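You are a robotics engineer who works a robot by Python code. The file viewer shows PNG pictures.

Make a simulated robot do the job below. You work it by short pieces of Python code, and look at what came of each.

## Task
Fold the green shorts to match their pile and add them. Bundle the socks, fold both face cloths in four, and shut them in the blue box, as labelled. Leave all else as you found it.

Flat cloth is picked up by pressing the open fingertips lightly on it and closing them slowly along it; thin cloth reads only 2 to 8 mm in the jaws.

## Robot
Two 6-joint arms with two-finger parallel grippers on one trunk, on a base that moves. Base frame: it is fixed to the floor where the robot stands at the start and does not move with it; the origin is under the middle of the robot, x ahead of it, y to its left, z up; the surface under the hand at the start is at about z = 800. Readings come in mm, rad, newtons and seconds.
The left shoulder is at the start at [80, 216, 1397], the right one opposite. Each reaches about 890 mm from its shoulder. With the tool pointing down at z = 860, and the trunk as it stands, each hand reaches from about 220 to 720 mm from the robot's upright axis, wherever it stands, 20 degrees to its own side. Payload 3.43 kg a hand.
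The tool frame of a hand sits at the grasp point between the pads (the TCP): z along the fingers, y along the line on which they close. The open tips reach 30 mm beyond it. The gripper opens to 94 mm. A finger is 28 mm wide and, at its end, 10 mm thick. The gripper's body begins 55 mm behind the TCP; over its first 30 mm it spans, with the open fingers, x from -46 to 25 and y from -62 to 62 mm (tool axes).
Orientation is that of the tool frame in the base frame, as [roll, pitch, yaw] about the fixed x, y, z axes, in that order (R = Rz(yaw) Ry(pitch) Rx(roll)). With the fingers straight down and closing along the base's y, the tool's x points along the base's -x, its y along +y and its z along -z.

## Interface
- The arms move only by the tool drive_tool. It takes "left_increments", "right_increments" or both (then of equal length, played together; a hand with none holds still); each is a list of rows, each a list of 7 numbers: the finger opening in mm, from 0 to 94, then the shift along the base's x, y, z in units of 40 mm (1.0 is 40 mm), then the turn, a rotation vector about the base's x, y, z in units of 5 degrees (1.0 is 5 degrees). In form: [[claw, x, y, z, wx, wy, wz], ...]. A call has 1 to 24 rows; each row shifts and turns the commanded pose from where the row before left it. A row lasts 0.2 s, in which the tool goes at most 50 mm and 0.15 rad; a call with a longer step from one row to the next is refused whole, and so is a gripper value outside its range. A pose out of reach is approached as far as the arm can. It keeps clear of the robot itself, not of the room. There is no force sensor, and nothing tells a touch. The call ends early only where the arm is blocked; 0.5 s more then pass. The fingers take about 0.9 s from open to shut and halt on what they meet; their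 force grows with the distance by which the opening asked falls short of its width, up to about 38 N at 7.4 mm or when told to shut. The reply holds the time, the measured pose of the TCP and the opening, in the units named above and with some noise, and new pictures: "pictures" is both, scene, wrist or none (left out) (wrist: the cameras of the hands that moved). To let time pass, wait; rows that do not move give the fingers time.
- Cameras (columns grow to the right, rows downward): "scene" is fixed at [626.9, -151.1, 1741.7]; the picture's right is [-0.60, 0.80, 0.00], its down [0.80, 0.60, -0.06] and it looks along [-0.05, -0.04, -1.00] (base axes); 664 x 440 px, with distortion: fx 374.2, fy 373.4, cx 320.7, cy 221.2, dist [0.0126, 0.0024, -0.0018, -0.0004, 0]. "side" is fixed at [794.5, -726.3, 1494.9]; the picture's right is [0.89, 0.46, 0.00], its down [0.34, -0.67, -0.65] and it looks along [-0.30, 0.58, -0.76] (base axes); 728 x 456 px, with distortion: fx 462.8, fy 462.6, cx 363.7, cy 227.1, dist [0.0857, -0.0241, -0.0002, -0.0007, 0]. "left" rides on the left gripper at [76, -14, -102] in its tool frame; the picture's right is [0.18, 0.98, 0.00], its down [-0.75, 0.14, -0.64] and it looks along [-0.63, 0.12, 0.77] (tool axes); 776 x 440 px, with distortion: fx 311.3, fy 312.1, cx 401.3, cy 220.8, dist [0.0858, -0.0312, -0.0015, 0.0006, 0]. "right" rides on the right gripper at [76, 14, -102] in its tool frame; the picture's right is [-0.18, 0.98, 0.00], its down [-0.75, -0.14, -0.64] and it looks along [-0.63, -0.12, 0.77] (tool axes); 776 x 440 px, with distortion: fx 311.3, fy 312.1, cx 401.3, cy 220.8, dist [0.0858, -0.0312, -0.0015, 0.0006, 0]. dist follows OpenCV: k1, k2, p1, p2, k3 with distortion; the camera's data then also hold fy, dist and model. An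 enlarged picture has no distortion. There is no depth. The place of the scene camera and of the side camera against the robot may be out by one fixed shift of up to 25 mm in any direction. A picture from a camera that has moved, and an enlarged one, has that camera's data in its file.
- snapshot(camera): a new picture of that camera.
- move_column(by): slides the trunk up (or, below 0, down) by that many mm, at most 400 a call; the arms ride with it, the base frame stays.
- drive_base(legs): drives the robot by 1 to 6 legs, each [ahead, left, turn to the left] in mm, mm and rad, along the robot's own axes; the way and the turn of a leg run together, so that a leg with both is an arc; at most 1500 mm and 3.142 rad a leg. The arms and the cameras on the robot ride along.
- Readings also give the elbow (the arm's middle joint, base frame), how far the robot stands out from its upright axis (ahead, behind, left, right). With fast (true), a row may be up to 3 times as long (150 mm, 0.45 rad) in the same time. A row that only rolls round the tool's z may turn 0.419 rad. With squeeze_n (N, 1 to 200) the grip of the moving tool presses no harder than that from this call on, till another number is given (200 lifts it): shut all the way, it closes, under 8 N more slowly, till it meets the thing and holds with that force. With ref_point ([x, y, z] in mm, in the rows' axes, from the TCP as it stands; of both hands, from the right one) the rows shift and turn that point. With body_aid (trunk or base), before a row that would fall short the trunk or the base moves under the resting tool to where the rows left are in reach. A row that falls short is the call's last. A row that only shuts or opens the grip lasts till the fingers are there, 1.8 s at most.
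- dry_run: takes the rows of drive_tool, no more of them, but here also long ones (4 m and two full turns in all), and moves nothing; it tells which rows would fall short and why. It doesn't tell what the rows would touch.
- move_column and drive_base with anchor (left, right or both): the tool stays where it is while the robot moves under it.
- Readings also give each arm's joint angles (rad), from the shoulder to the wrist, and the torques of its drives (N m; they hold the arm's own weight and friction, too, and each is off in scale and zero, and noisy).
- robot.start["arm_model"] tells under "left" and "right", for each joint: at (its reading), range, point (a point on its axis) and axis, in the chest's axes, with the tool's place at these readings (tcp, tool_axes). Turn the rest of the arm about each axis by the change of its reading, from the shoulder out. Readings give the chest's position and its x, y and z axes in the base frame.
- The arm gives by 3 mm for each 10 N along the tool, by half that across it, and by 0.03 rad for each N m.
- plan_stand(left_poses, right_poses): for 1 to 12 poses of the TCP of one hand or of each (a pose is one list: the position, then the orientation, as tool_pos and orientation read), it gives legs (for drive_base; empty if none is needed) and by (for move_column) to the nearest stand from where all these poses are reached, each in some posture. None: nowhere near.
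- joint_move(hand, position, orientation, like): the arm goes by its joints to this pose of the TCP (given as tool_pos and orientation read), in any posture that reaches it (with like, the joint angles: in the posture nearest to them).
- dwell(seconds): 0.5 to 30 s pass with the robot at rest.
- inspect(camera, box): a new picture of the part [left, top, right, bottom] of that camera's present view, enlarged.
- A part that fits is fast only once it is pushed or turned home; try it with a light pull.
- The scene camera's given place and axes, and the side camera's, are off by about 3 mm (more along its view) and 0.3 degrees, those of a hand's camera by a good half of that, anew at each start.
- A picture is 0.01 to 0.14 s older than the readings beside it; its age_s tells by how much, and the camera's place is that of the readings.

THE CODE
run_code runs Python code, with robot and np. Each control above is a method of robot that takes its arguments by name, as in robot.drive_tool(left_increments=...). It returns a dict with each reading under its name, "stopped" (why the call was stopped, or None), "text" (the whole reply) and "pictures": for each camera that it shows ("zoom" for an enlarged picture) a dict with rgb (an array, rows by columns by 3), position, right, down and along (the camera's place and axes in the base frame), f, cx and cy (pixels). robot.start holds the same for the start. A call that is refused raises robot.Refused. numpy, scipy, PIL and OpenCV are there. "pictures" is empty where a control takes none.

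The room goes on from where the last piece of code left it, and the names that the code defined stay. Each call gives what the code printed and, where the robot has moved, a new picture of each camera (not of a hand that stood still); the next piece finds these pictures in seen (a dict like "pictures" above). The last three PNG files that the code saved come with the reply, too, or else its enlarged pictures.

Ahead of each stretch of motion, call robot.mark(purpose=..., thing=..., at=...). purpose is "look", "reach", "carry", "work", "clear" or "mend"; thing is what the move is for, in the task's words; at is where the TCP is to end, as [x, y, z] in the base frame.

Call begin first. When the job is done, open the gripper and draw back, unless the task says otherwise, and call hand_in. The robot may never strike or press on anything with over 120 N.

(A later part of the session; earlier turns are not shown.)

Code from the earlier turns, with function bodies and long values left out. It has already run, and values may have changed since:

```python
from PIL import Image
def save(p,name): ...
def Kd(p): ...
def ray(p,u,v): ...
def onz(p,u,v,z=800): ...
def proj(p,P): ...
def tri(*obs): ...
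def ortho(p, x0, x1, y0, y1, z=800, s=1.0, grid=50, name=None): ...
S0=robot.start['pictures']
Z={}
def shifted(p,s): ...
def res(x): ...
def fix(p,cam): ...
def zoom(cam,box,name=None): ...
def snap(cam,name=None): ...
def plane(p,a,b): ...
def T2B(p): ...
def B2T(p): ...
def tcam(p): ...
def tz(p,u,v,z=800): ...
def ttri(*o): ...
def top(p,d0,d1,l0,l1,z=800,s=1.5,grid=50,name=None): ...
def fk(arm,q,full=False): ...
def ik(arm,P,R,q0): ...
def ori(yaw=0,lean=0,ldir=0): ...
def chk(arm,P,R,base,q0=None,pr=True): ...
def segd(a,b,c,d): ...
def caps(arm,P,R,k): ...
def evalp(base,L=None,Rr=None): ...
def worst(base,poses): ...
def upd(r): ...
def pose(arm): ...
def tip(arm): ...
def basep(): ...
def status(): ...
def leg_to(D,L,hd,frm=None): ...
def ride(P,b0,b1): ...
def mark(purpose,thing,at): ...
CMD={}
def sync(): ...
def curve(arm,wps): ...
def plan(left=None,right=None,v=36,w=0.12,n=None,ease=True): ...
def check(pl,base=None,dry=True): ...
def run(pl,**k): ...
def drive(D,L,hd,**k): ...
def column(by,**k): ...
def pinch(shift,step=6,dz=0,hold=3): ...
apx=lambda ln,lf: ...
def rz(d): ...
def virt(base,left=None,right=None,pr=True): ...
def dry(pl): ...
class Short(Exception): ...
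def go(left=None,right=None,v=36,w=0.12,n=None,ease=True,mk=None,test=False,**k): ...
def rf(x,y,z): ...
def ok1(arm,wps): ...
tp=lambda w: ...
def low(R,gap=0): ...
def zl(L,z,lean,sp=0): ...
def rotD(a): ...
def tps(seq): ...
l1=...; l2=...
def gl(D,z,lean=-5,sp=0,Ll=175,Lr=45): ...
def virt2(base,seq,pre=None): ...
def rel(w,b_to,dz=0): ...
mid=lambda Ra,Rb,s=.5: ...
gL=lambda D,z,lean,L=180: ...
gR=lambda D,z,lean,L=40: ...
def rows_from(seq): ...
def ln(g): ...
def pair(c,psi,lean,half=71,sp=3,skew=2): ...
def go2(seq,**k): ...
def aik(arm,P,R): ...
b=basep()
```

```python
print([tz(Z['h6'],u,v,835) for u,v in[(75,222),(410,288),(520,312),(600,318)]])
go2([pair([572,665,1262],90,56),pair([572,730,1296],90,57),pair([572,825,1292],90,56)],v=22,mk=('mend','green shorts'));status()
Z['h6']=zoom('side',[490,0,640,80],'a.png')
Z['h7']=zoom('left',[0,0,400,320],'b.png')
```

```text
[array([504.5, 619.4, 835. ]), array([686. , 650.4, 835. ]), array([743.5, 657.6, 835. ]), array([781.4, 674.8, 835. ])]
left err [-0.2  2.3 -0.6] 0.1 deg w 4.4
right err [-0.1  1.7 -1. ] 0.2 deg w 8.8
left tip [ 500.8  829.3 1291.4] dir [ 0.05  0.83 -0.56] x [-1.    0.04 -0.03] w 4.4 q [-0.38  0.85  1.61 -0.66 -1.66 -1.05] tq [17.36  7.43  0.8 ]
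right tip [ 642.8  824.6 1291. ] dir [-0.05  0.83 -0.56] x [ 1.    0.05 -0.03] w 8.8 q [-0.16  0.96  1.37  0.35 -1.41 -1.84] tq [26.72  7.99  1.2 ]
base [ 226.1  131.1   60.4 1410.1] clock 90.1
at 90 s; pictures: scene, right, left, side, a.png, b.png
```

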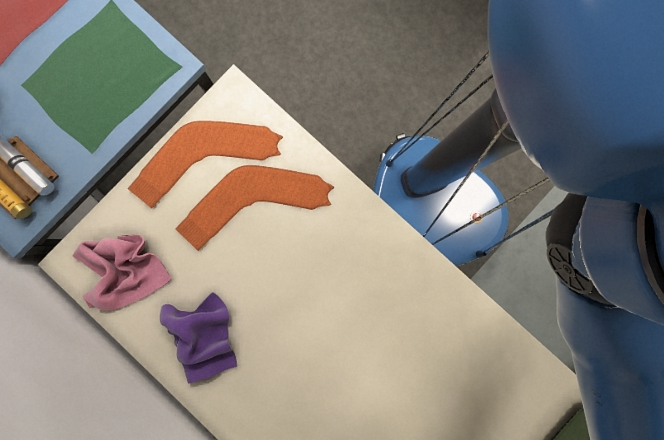

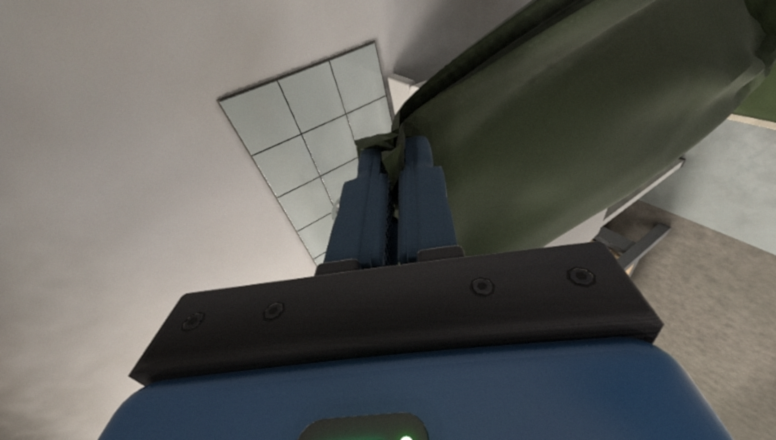

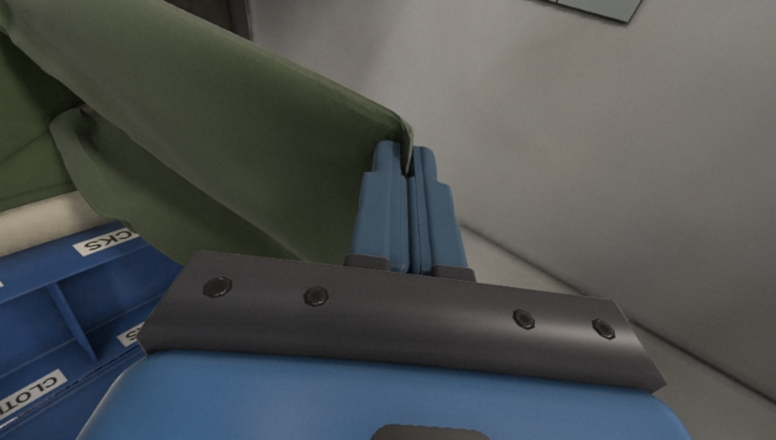

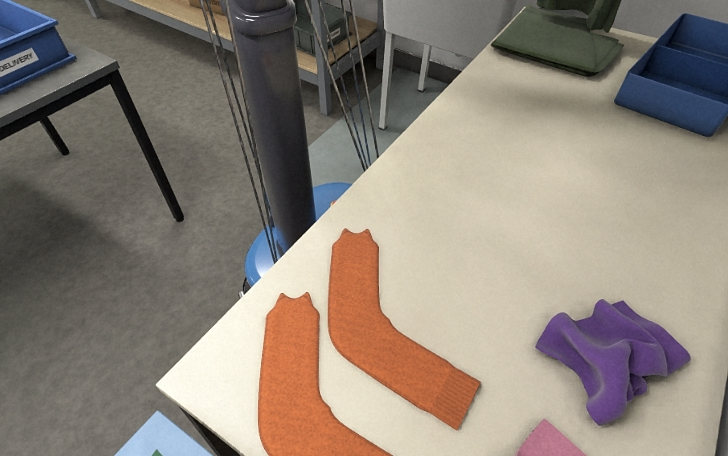

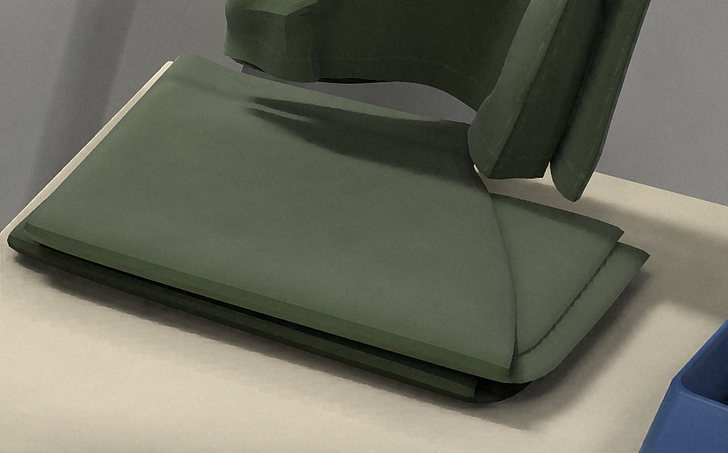

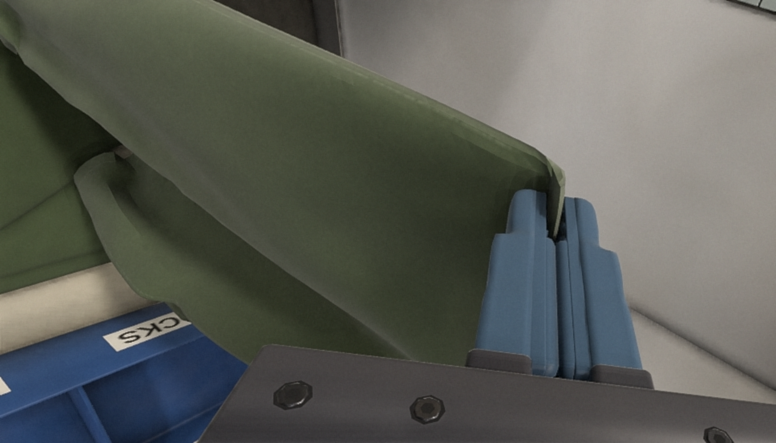

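```python
print('sink corner',ttri((l1,686,179),(l2,557,183)))
print('sink far corner',ttri((l2,636,347),(S0['side'],0,0))[0] if 0 else [tz(l2,636,347,z) for z in (750,850,900)], [tz(l2,776,97,z) for z in (750,850,900)],[tz(l2,776,322,z) for z in (750,850,900)])
print('leg',tz(l2,489,104,0),tz(l2,672,12,0))
Image.fromarray(l2['rgb']).save('a.png')
B4=(226,235,60.4)
seq3=[pair([572,985,1290],90,56),pair([572,985,1020],90,55),pair([572,800,1060],90,45),pair([572,650,1110],90,42),pair([572,635,1060],90,38),pair([572,720,1020],90,38),pair([572,835,850],90,33)]
for s in seq3:print(worst((*B4,1410),tps([s]))[1])
```

```text
Traceback (most recent call last):
  File "code10", line 12, in ttri
    X,e=tri(*o);return B2T(X).round(1),e
        ~~~^^^^
  File "code2", line 27, in tri
    o,r=ray(p,u,v);M=np.eye(3)-np.outer(r,r);A+=M;b+=M@o;L.append((o,M))
        ~~~^^^^^^^
  File "code2", line 9, in ray
    K,d=Kd(p)
        ~~^^^
  File "code2", line 5, in Kd
    K=np.array([[p['f'],0,p['cx']],[0,p.get('fy',p['f']),p['cy']],[0,0,1.]])
                 ~^^^^^
TypeError: 'int' object is not subscriptable
at 90 s; pictures: none, as the robot has not moved
```

```python
print('leg foot',tz(Z['l3'],685,127,0),tz(Z['l2'],386,38,0),B2T([-30,1070,0]))
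for z in(600,700,750,800,850): print(z,tz(Z['l2'],497,85,z),tz(Z['l2'],620,295,z),tz(Z['l2'],610,0,z))
B4=(226,235,60.4)
seq3=[pair([572,985,1290],90,56),pair([572,985,1020],90,55),pair([572,800,1060],90,45),pair([572,650,1110],90,42),pair([572,635,1060],90,38),pair([572,720,1020],90,38),pair([572,835,850],90,33)]
for s in seq3:print(worst((*B4,1410),tps([s]))[1])
```

```text
leg foot [ 360.7 1040.7    0. ] [ 352.5 1460.6    0. ] [-138.15806958 1061.46707335    0.        ]
600 [380.3 949.5 600. ] [ 386.  1296.7  600. ] [303.  929.1 600. ]
700 [400.3 825.1 700. ] [ 404.7 1094.6  700. ] [340.3 809.3 700. ]
750 [410.3 763.  750. ] [414.1 993.5 750. ] [359.  749.4 750. ]
800 [420.3 700.8 800. ] [423.4 892.5 800. ] [377.7 689.6 800. ]
850 [430.3 638.6 850. ] [432.8 791.4 850. ] [396.3 629.7 850. ]
{'lreach': 123, 'lq6': 92, 'laz': 120, 'lelb': 200, 'rreach': 59, 'rq6': 154, 'raz': 144, 'relb': 396, 'clr': 17}
{'lreach': 66, 'lq6': 190, 'laz': 121, 'lelb': 200, 'rreach': 7, 'rq6': 278, 'raz': 143, 'relb': 347, 'clr': 17}
{'lreach': 180, 'lq6': 79, 'laz': 70, 'lelb': 200, 'rreach': 170, 'rq6': 122, 'raz': 165, 'relb': 217, 'clr': 17}
{'lreach': 179, 'lq6': 6, 'laz': 11, 'lelb': 200, 'rreach': 119, 'rq6': 41, 'raz': 199, 'relb': 186, 'clr': 17}
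{'lreach': 192, 'lq6': 14, 'laz': 9, 'lelb': 200, 'rreach': 132, 'rq6': 51, 'raz': 199, 'relb': 178, 'clr': 17}
{'lreach': 195, 'lq6': 56, 'laz': 47, 'lelb': 200, 'rreach': 210, 'rq6': 93, 'raz': 177, 'relb': 192, 'clr': 17}
{'lreach': 59, 'lq6': 170, 'laz': 96, 'lelb': 200, 'rreach': 28, 'rq6': 219, 'raz': 154, 'relb': 255, 'clr': 17}
at 90 s; pictures: none, as the robot has not moved
```

```python
for z in(835,845,855):print(z,tz(Z['h6'],578,198,z),tz(Z['h6'],488,178,z),tz(Z['h6'],400,84,z),tz(Z['h6'],230,55,z))
print(ttri((Z['h6'],488,178),(Z['h7'],75,178)))
```

```text
835 [737.2 802.9 835. ] [687.  798.6 835. ] [607.9 889.4 835. ] [506.5 870.9 835. ]
845 [739.  780.7 845. ] [689.6 776.6 845. ] [611.7 866.  845. ] [511.8 847.7 845. ]
855 [740.8 758.6 855. ] [692.1 754.5 855. ] [615.5 842.5 855. ] [517.1 824.6 855. ]
(array([683.2, 801.1, 831.5]), [4.0, 4.0])
at 90 s; pictures: none, as the robot has not moved
```

```python
b=basep()
mark('mend','green shorts',CMD['left'][0]+[0,104,0])
drive(b[0],235,b[2])
go2([pair([572,978,1270],90,56),pair([572,978,1150],90,56),pair([572,965,1060],90,55),pair([572,880,1040],90,48),pair([572,790,1055],90,42)],v=26,mk=('work','green shorts'));status()
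Z['h6']=zoom('side',[490,0,640,80],'a.png')
```

```text
left err [-0.4 -1.6  0.1] 0.3 deg w 4.4
right err [-0.6 -1.4  0.7] 0.4 deg w 8.8
left tip [ 500.6  790.5 1055.2] dir [ 0.05  0.67 -0.74] x [-1.    0.04 -0.04] w 4.4 q [-0.56  0.41  1.73 -0.6  -1.65 -0.72] tq [13.12  8.26  0.36]
right tip [ 642.5  786.7 1055.8] dir [-0.05  0.67 -0.74] x [ 1.    0.04 -0.03] w 8.8 q [-0.08  0.43  1.69  0.34 -1.45 -1.96] tq [20.    8.33  1.  ]
base [ 226.2  235.5   60.4 1410.1] clock 97.8
at 98 s; pictures: scene, right, left, side, a.png
```

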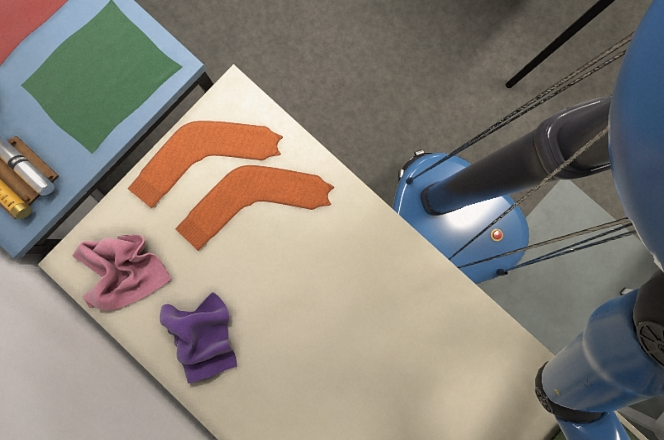

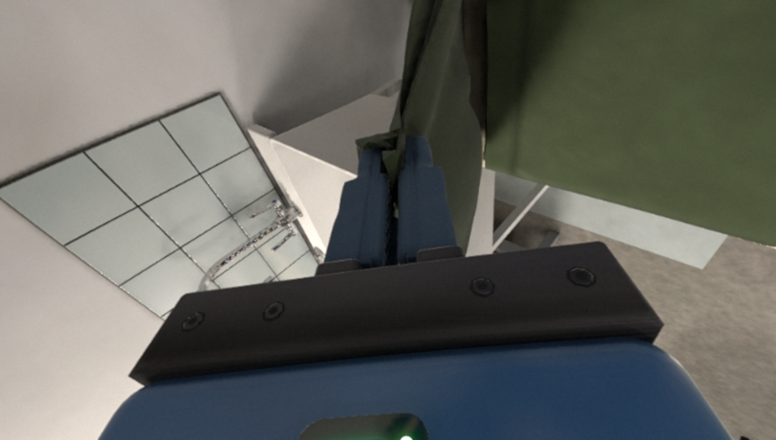

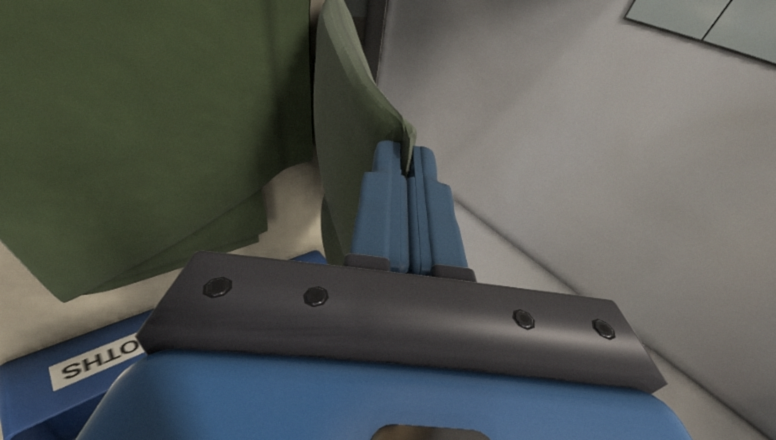

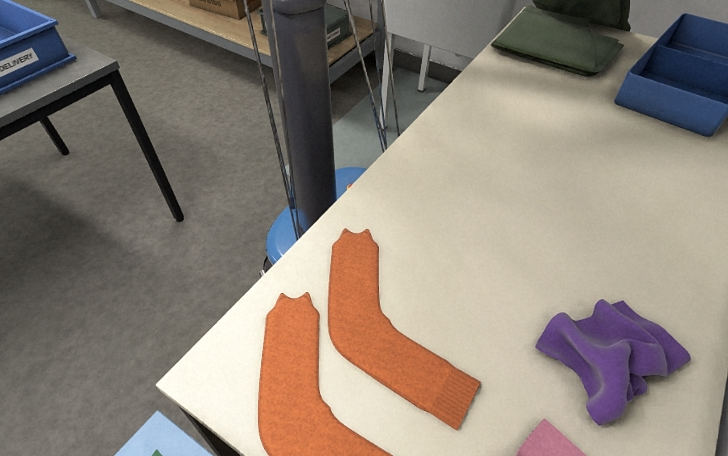

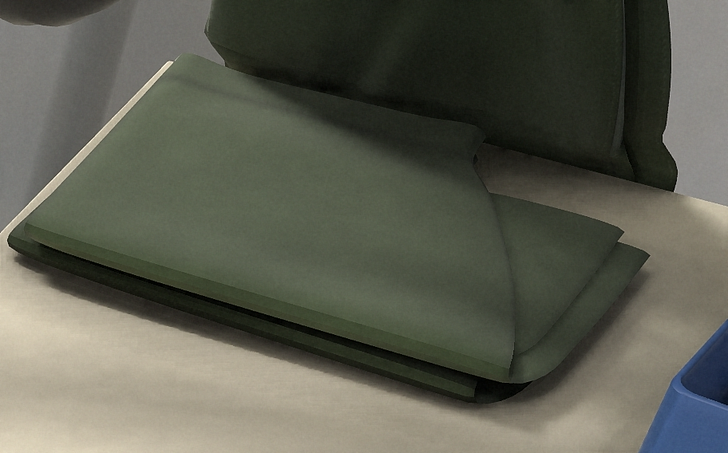

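```python
go2([pair([572,720,1075],90,41),pair([572,655,1090],90,41)],v=12,mk=('work','green shorts'));status()
Z['h6']=zoom('side',[490,0,640,80],'a.png')
Z['h7']=zoom('left',[100,0,500,300],'b.png')
```

```text
left err [ 0.2 -1.6  1.2] 0.3 deg w 4.4
right err [ 0.3 -1.2  1. ] 0.3 deg w 8.4
left tip [ 501.1  655.4 1091.2] dir [ 0.05  0.65 -0.75] x [-1.    0.03 -0.04] w 4.4 q [-0.84  0.35  1.95 -0.74 -1.94 -0.64] tq [11.15  7.6   0.21]
right tip [ 643.2  651.9 1091.1] dir [-0.06  0.66 -0.75] x [ 1.    0.04 -0.04] w 8.4 q [ 0.08  0.22  2.16  0.44 -1.76 -1.97] tq [14.92  7.06  0.86]
base [ 226.1  235.2   60.4 1410.1] clock 103.1
at 103 s; pictures: scene, right, left, side, a.png, b.png
```

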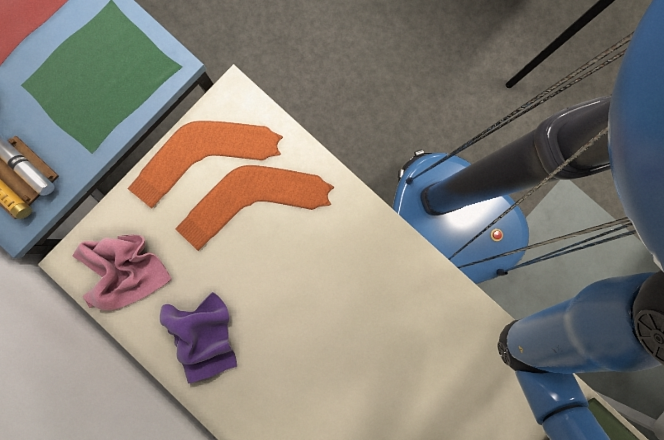

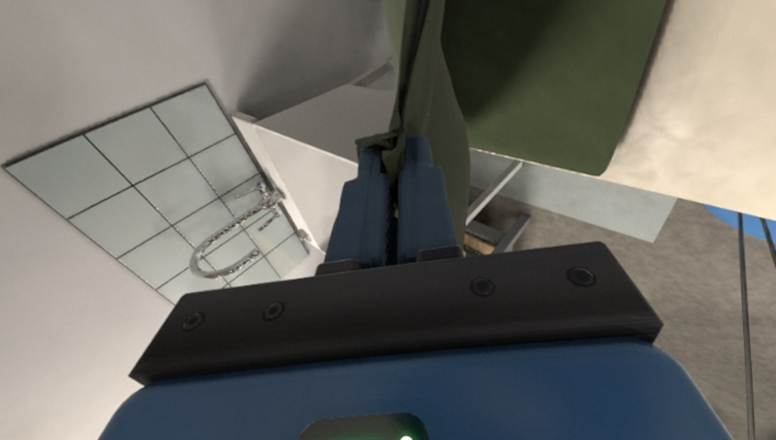

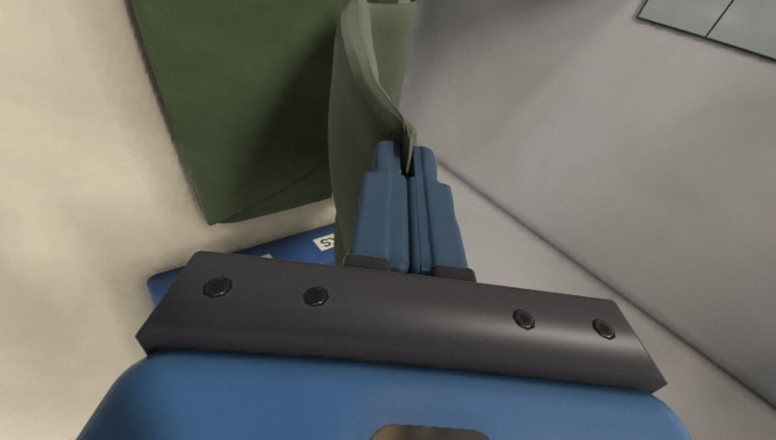

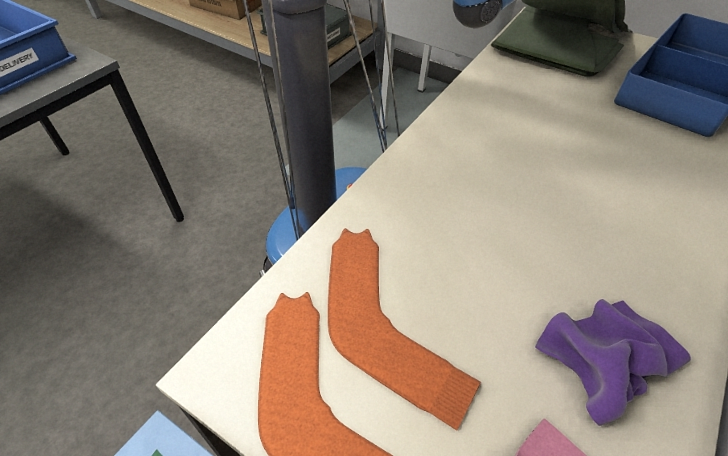

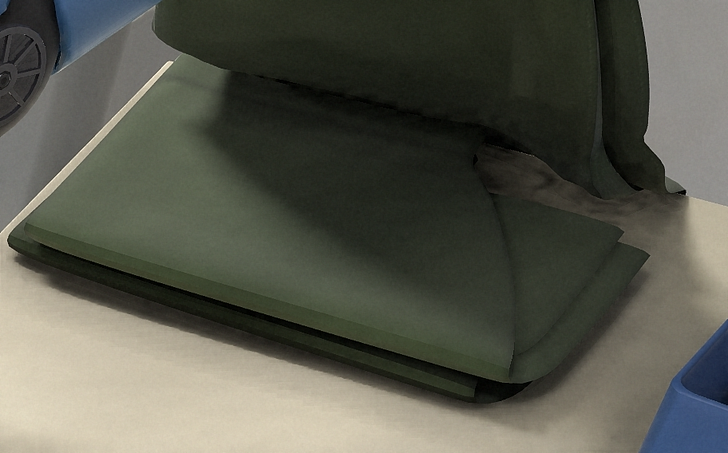

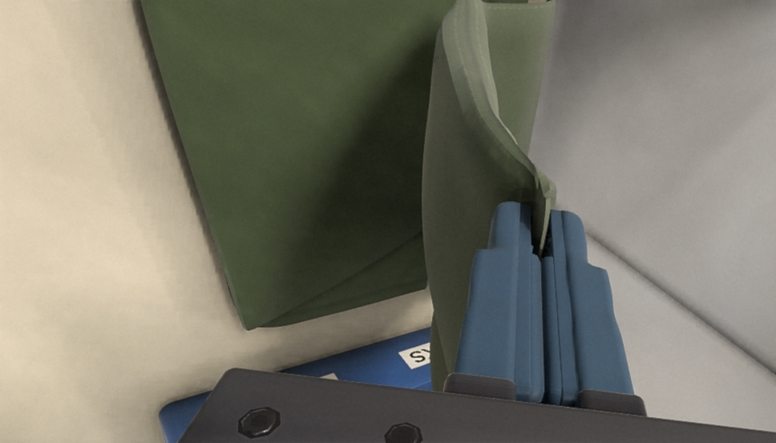

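```python
print([tz(Z['h7'],553,4,z) for z in (800,815,830)],tz(Z['h6'],685,192,803))
b=basep()
mark('work','green shorts',CMD['left'][0]+[0,-70,0])
drive(b[0],b[1]-70,b[2]);status()
Z['h6']=zoom('side',[490,0,640,80],'a.png')
Z['h7']=zoom('left',[150,0,550,300],'b.png')
```

```text
[array([496.6, 927. , 800. ]), array([493.5, 912.5, 815. ]), array([490.4, 897.9, 830. ])] [783.8 916.3 803. ]
left tip [ 500.6  583.6 1092.2] dir [ 0.05  0.66 -0.75] x [-1.    0.03 -0.04] w 4.4 q [-0.84  0.35  1.95 -0.74 -1.94 -0.64] tq [11.2   7.37  0.23]
right tip [ 642.2  580.5 1091.9] dir [-0.05  0.66 -0.75] x [ 1.    0.04 -0.04] w 8.4 q [ 0.08  0.22  2.16  0.43 -1.76 -1.97] tq [14.9   7.05  0.93]
base [ 226.2  162.4   60.5 1410.1] clock 104.7
at 105 s; pictures: scene, right, left, side, a.png, b.png
```

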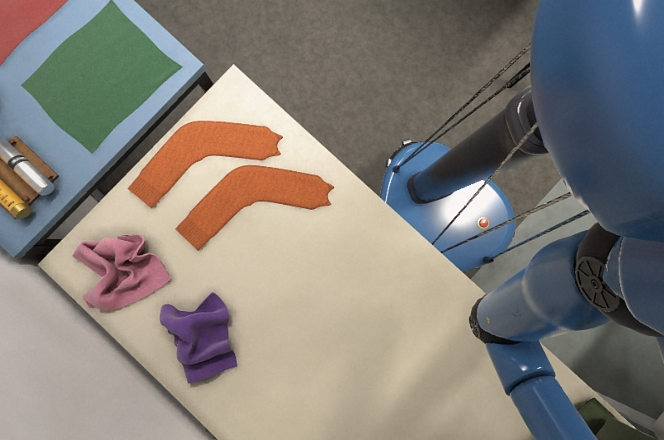

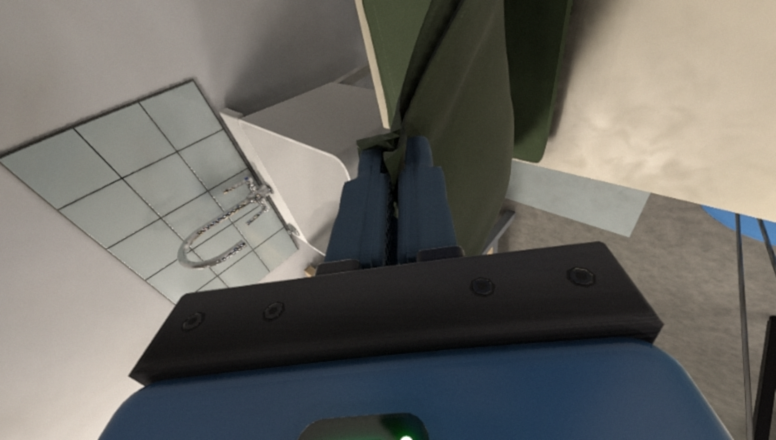

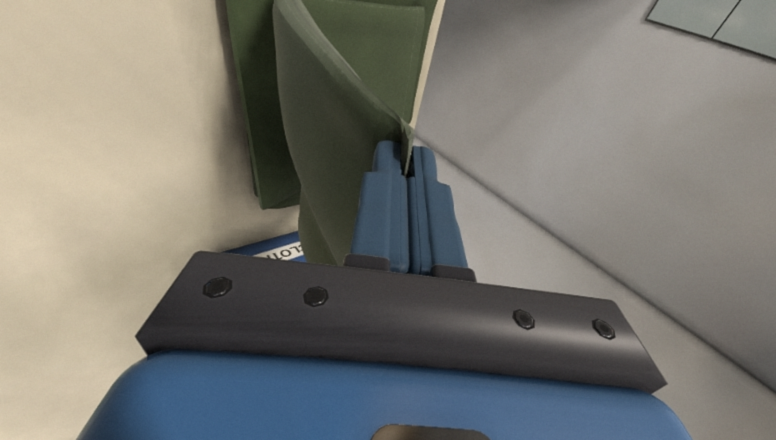

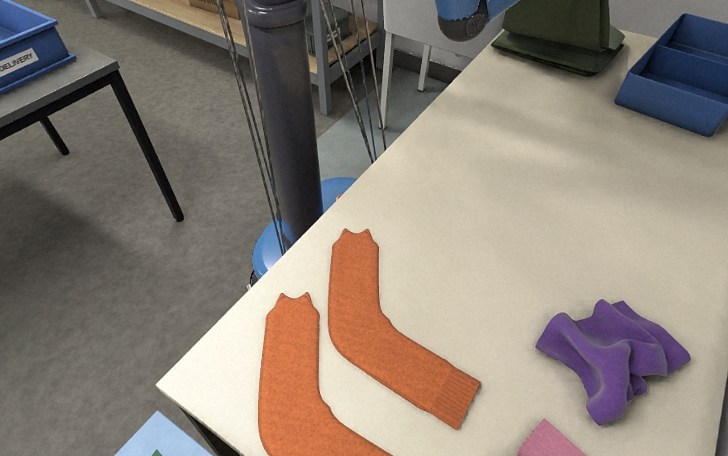

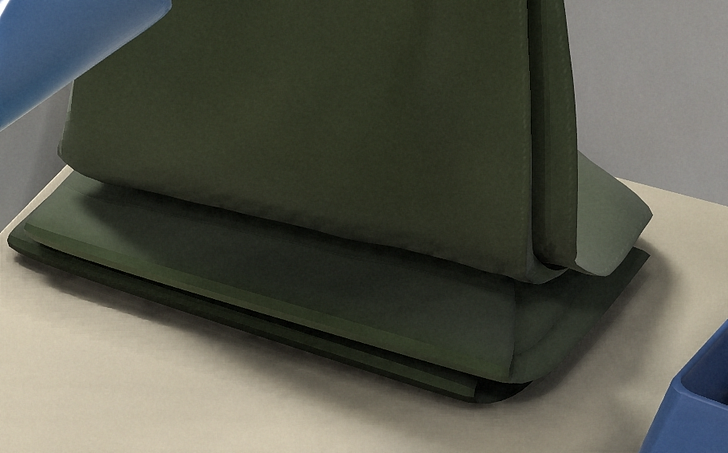

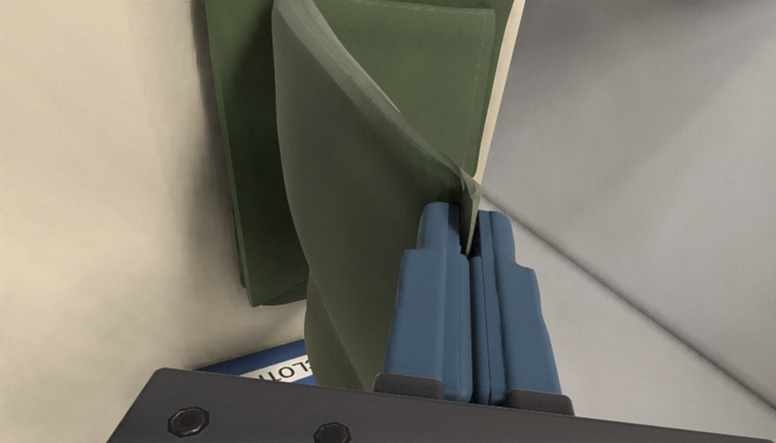

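```python
print('inseam hem',[tz(Z['h7'],495,10,z) for z in (830,840)],'outer hem',[tz(Z['h6'],652,214,z) for z in (820,830,840)])
print('pile fold far',tz(Z['h7'],252,304,825),'pile waist',tz(Z['h7'],505,30,825))
Z['h8']=zoom('right',[330,0,600,200],'c.png')
```

```text
inseam hem [array([491.3, 847.1, 830. ]), array([489.2, 836.9, 840. ])] outer hem [array([775.6, 840. , 820. ]), array([776.8, 817.9, 830. ]), array([778. , 795.7, 840. ])]
pile fold far [743.4 608.6 825. ] pile waist [507.9 870.8 825. ]
at 106 s; pictures: c.png
```

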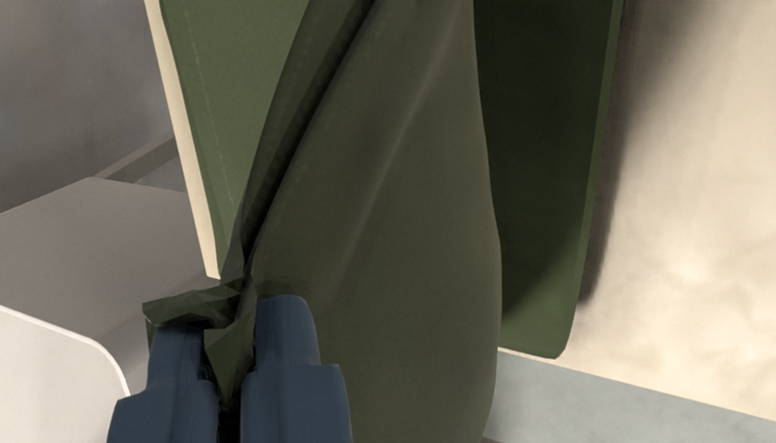

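```python
mark('work','green shorts',CMD['left'][0]+[0,0,-72])
column(-72)
b=basep()
mark('work','green shorts',CMD['left'][0]+[0,95,0])
drive(b[0],b[1]+95,b[2]);status()
Z['h6']=zoom('side',[490,0,640,80],'a.png')
```

```text
left tip [ 501.   677.7 1020.9] dir [ 0.05  0.66 -0.75] x [-1.    0.03 -0.04] w 4.4 q [-0.84  0.36  1.95 -0.74 -1.94 -0.64] tq [11.03  7.49  0.36]
right tip [ 642.1  674.6 1020.5] dir [-0.05  0.66 -0.75] x [ 1.    0.04 -0.04] w 8.4 q [ 0.08  0.22  2.16  0.43 -1.76 -1.97] tq [13.58  6.87  0.99]
base [ 226.4  256.5   60.6 1338.2] clock 108.7
at 109 s; pictures: scene, right, left, side, a.png
```

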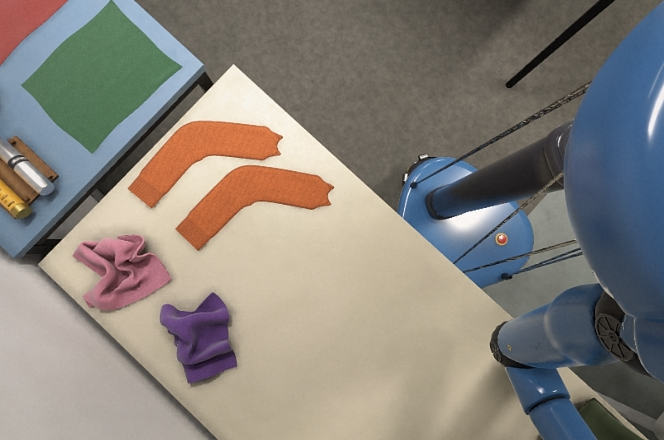

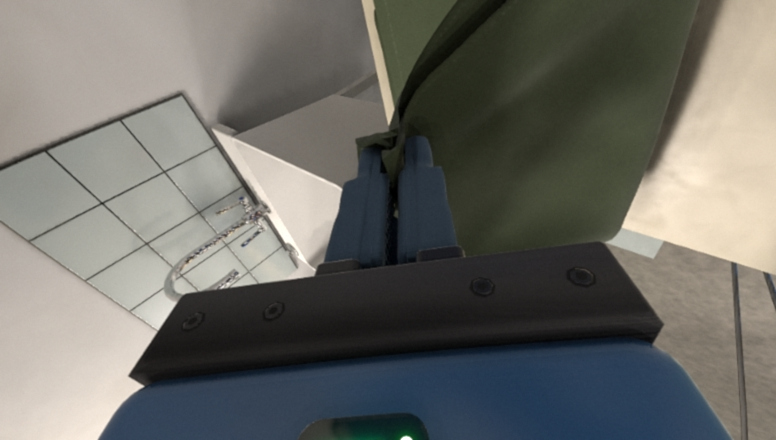

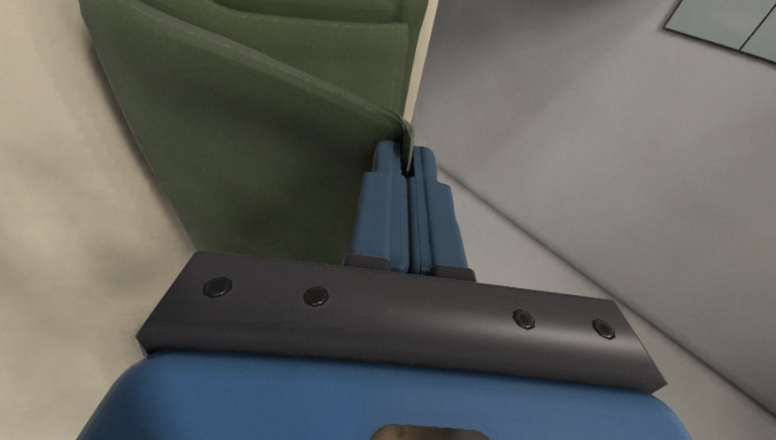

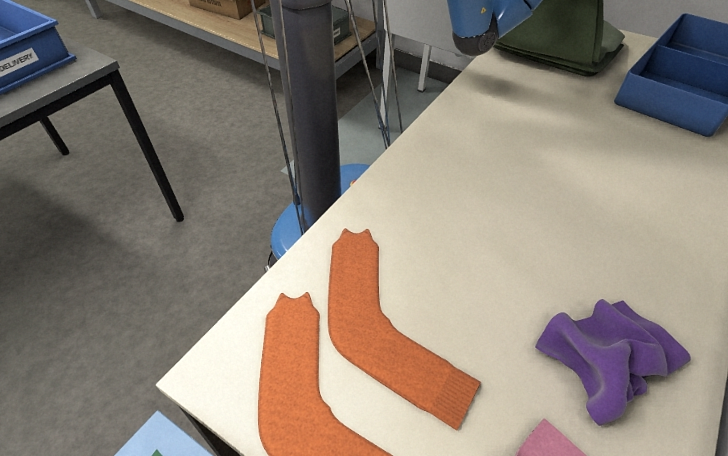

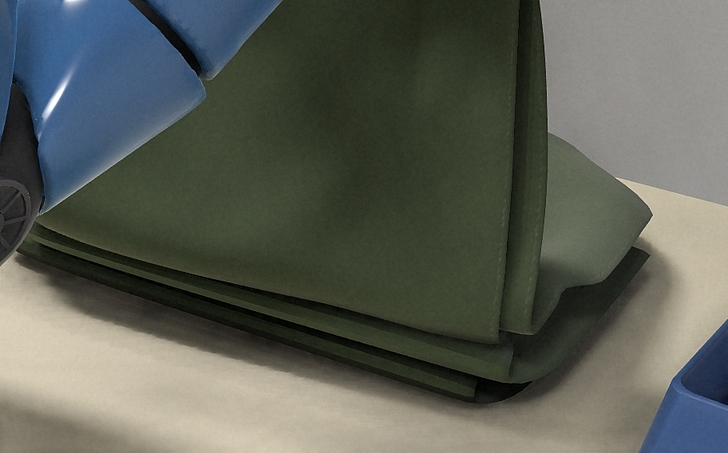

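```python
go2([pair([572,750,968],90,30),pair([571,798,905],90,15),pair([570,818,858],90,3)],v=20,mk=('work','green shorts'));status()
Z['h6']=zoom('side',[490,0,640,80],'a.png')
```

```text
left err [-0.1  2.5 -0.4] 0.3 deg w 4.0
right err [-0.   1.9 -0. ] 0.3 deg w 8.4
left tip [499.  822.4 857.6] dir [ 0.05  0.05 -1.  ] x [-1.    0.01 -0.05] w 4.0 q [-0.31  0.61  1.18  0.   -1.71 -0.75] tq [15.12  8.78 -0.35]
right tip [640.9 818.  858. ] dir [-0.05  0.06 -1.  ] x [ 1.    0.01 -0.05] w 8.4 q [-0.18  0.86  0.72  0.07 -1.54 -1.91] tq [24.68  7.03  0.18]
base [ 226.3  259.2   60.6 1338.2] clock 112.9
at 113 s; pictures: scene, right, left, side, a.png
```

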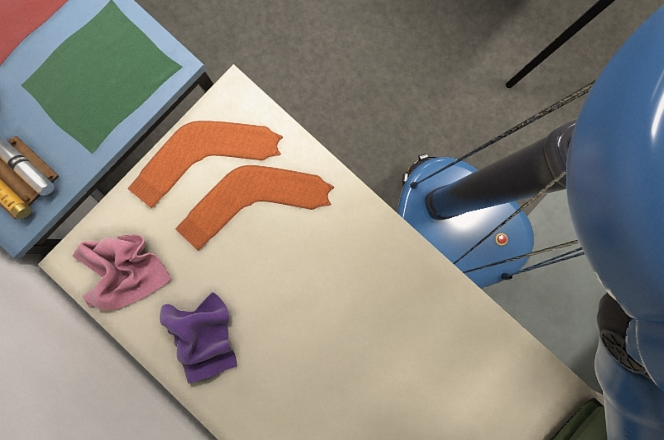

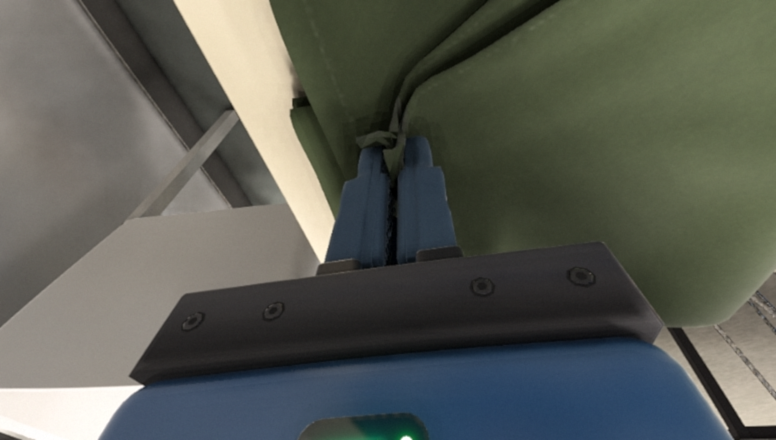

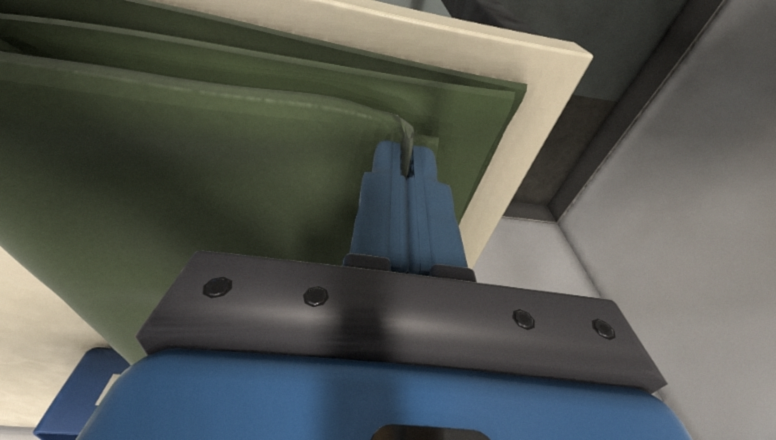

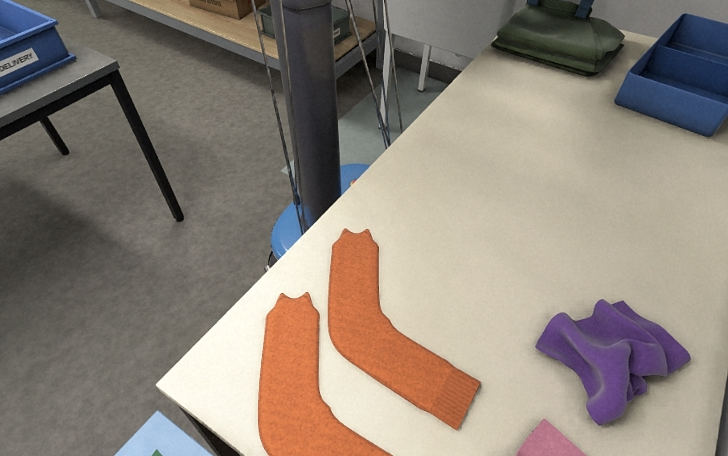

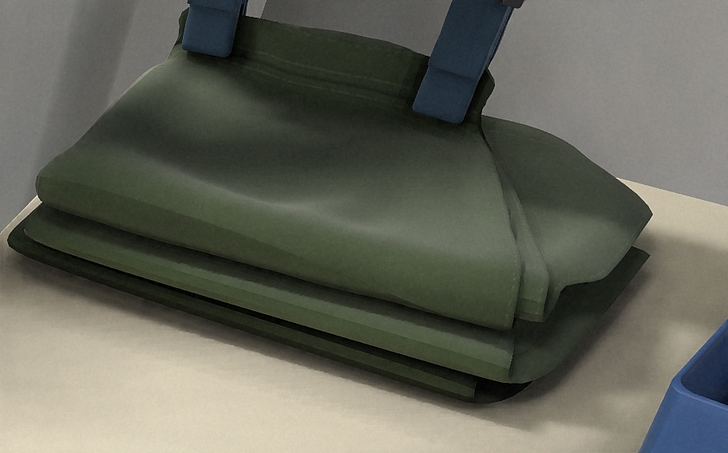

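```python
def wc(p,c): return (p[0]+(c,),p[1]+(c,))
go2([pair([570,812,847],90,0),wc(pair([570,836,848],90,0),54),wc(pair([570,842,895],90,4),60)],v=12,mk=('clear','green shorts'));status()
Z['h6']=zoom('side',[490,0,640,80],'a.png')
```

```text
rows 10 {'lreach': 56, 'lq6': 47, 'laz': 118, 'lelb': 200, 'rreach': -7, 'rq6': 89, 'raz': 142, 'relb': 246, 'clr': 17}
right hand would fall short: row 4 (row 4: the arm is stretched; short by 7.0 mm and 0.0 rad; another posture of the arm reaches the last pose; with body_aid the robot looks for a place from which the rows are in reach)
Traceback (most recent call last):
  File "code63", line 3, in <module>
    go2([pair([570,812,847],90,0),wc(pair([570,836,848],90,0),54),wc(pair([570,842,895],90,4),60)],v=12,mk=('clear','green shorts'));status()
    ~~~^^^^^^^^^^^^^^^^^^^^^^^^^^^^^^^^^^^^^^^^^^^^^^^^^^^^^^^^^^^^^^^^^^^^^^^^^^^^^^^^^^^^^^^^^^^^^^^^^^^^^^^^^^^^^^^^^^^^^^^^^^^^^
  File "code45", line 2, in go2
    def go2(seq,**k): return go(left=[s[0] for s in seq],right=[s[1] for s in seq],**k)
                             ~~^^^^^^^^^^^^^^^^^^^^^^^^^^^^^^^^^^^^^^^^^^^^^^^^^^^^^^^^
  File "code24", line 30, in go
    if not ok and not test: raise Short()
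                            ^^^^^^^^^^^^^
Short
at 113 s; pictures: scene, side
```

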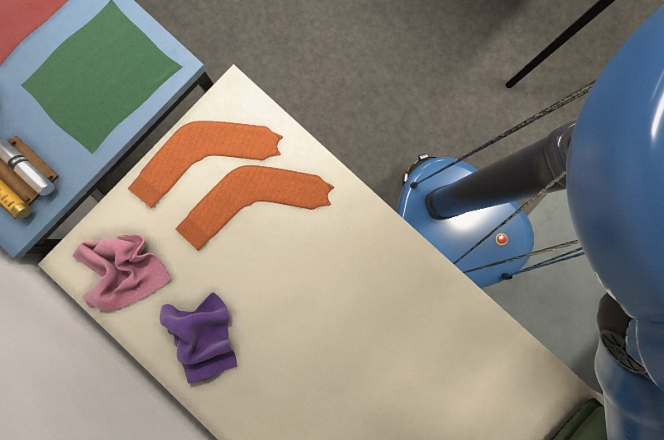

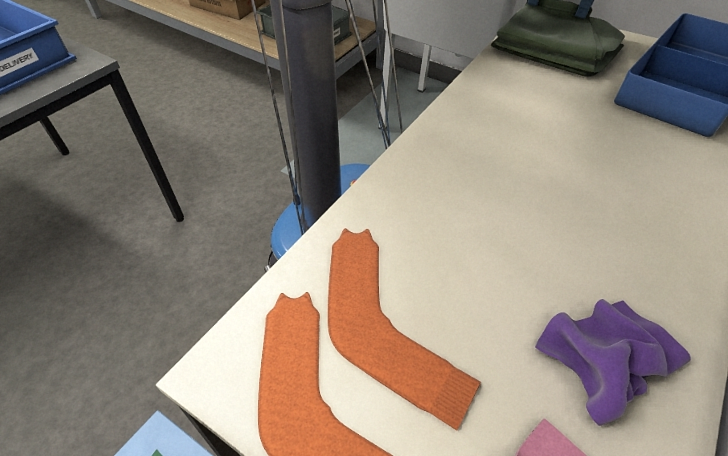

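```python
go2([pair([570,812,847],90,3),wc(pair([570,836,850],90,7),54)],v=10,mk=('clear','green shorts'));status()
Z['h6']=zoom('side',[490,0,640,80],'a.png')
zoom('left',[280,40,560,280],'b.png');zoom('right',[250,40,530,280],'c.png');
```

```text
left err [ 1.1  2.2 -0.8] 0.3 deg w 53.6
right err [-0.1  2.3 -0.8] 0.3 deg w 54.4
left tip [500.2 840.1 849.2] dir [ 0.05  0.12 -0.99] x [-1.    0.01 -0.05] w 53.6 q [-0.31  0.61  1.14 -0.05 -1.63 -0.76] tq [15.32  8.92  0.09]
right tip [640.9 836.2 849.2] dir [-0.05  0.12 -0.99] x [ 1.    0.01 -0.05] w 54.4 q [-0.18  0.88  0.64  0.09 -1.42 -1.92] tq [24.31  8.09  0.25]
base [ 226.4  259.4   60.6 1338.2] clock 115.3
at 115 s; pictures: scene, right, left, side, a.png, b.png, c.png
```

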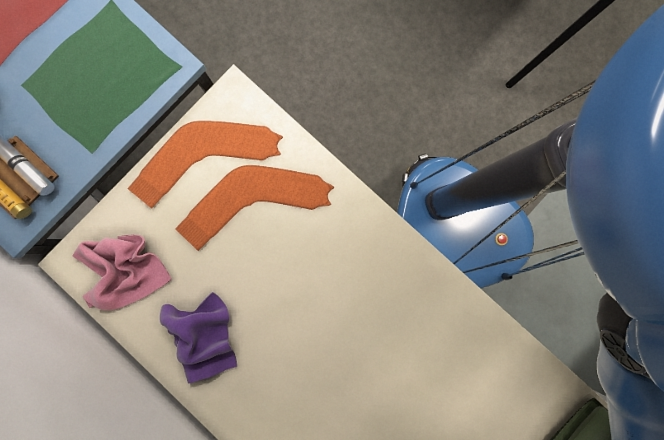

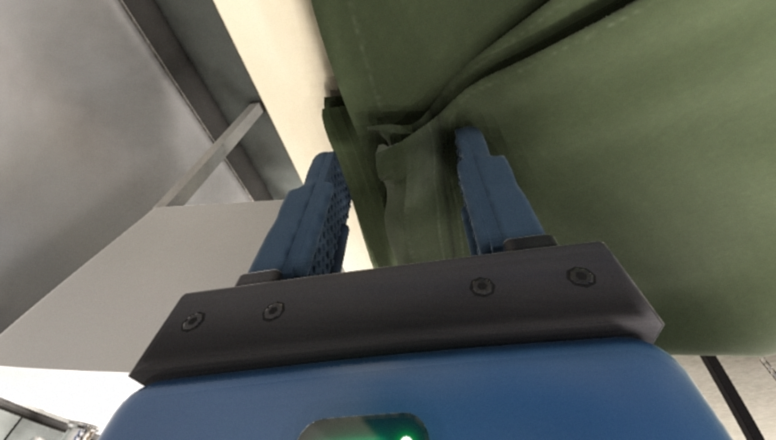

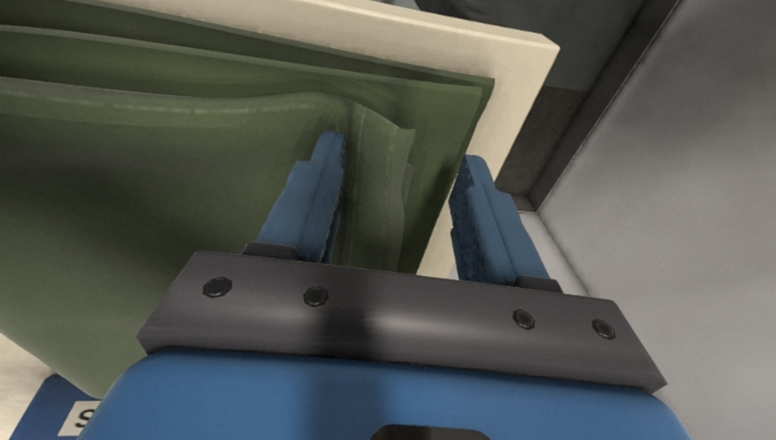

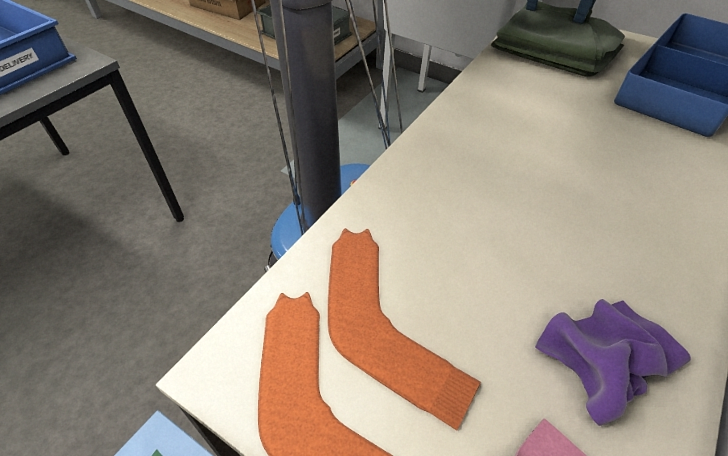

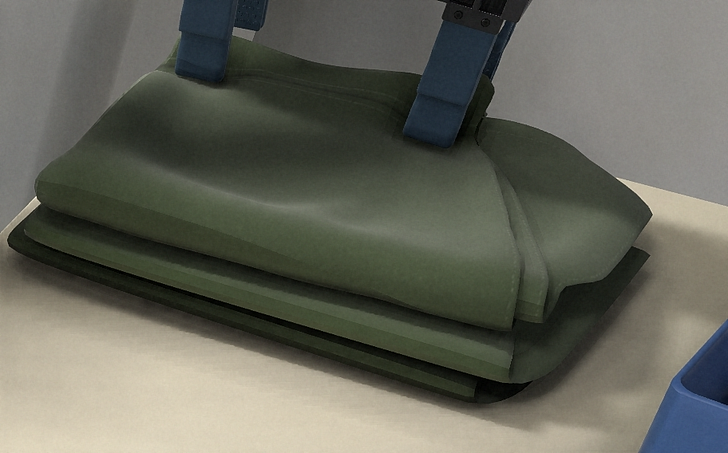

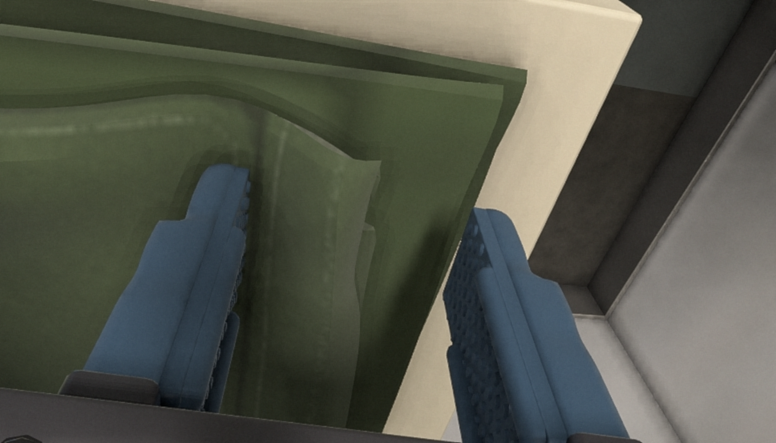

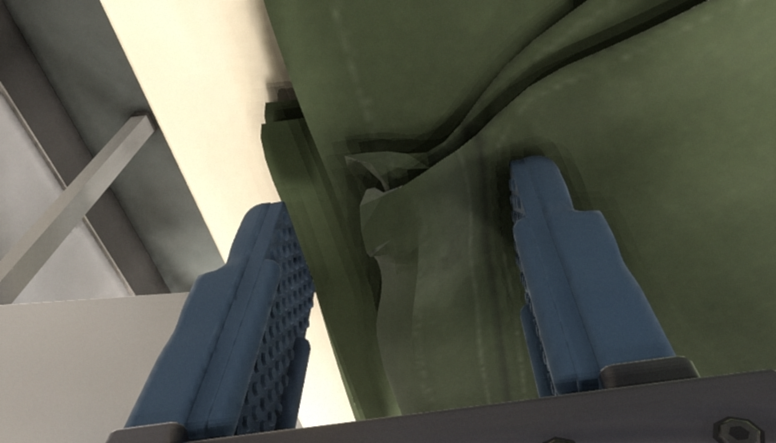

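```python
LW=[([502,835,900],ori(8,12,90),60),([520,730,935],ori(50,16,50),80),([532,645,890],ori(90,3,30),80)]
RW=[([643,830,900],ori(172,12,90),60),([675,730,935],ori(130,16,80),80),([697,645,890],ori(90,3,80),80)]
go(left=LW,right=RW,v=34,w=.135,mk=('reach','green shorts'));status()
lq=snap('left');rq=snap('right')
top(lq,430,830,560,930,z=850,s=2,grid=50,name='a.png');top(rq,430,830,560,930,z=850,s=2,grid=50,name='b.png');
Z['h6']=zoom('side',[490,0,640,80],'c.png')
```

```text
left err [ 1.   2.5 -1.5] 0.2 deg w 79.6
right err [-0.1  2.7 -1.6] 0.2 deg w 80.0
left tip [533.  647.4 888.5] dir [ 0.05  0.02 -1.  ] x [ 0.   -1.   -0.02] w 79.6 q [-0.62  0.44  1.57 -0.   -1.95  1.13] tq [13.52  8.39 -0.06]
right tip [697.  647.6 888.4] dir [ 0.01  0.05 -1.  ] x [ 0.   -1.   -0.05] w 80.0 q [ 0.02  0.4   1.62  0.02 -1.97 -0.52] tq [18.06  7.5   0.09]
base [ 226.4  259.5   60.6 1338.2] clock 119.2
at 119 s; pictures: scene, right, left, side, a.png, b.png, c.png
```

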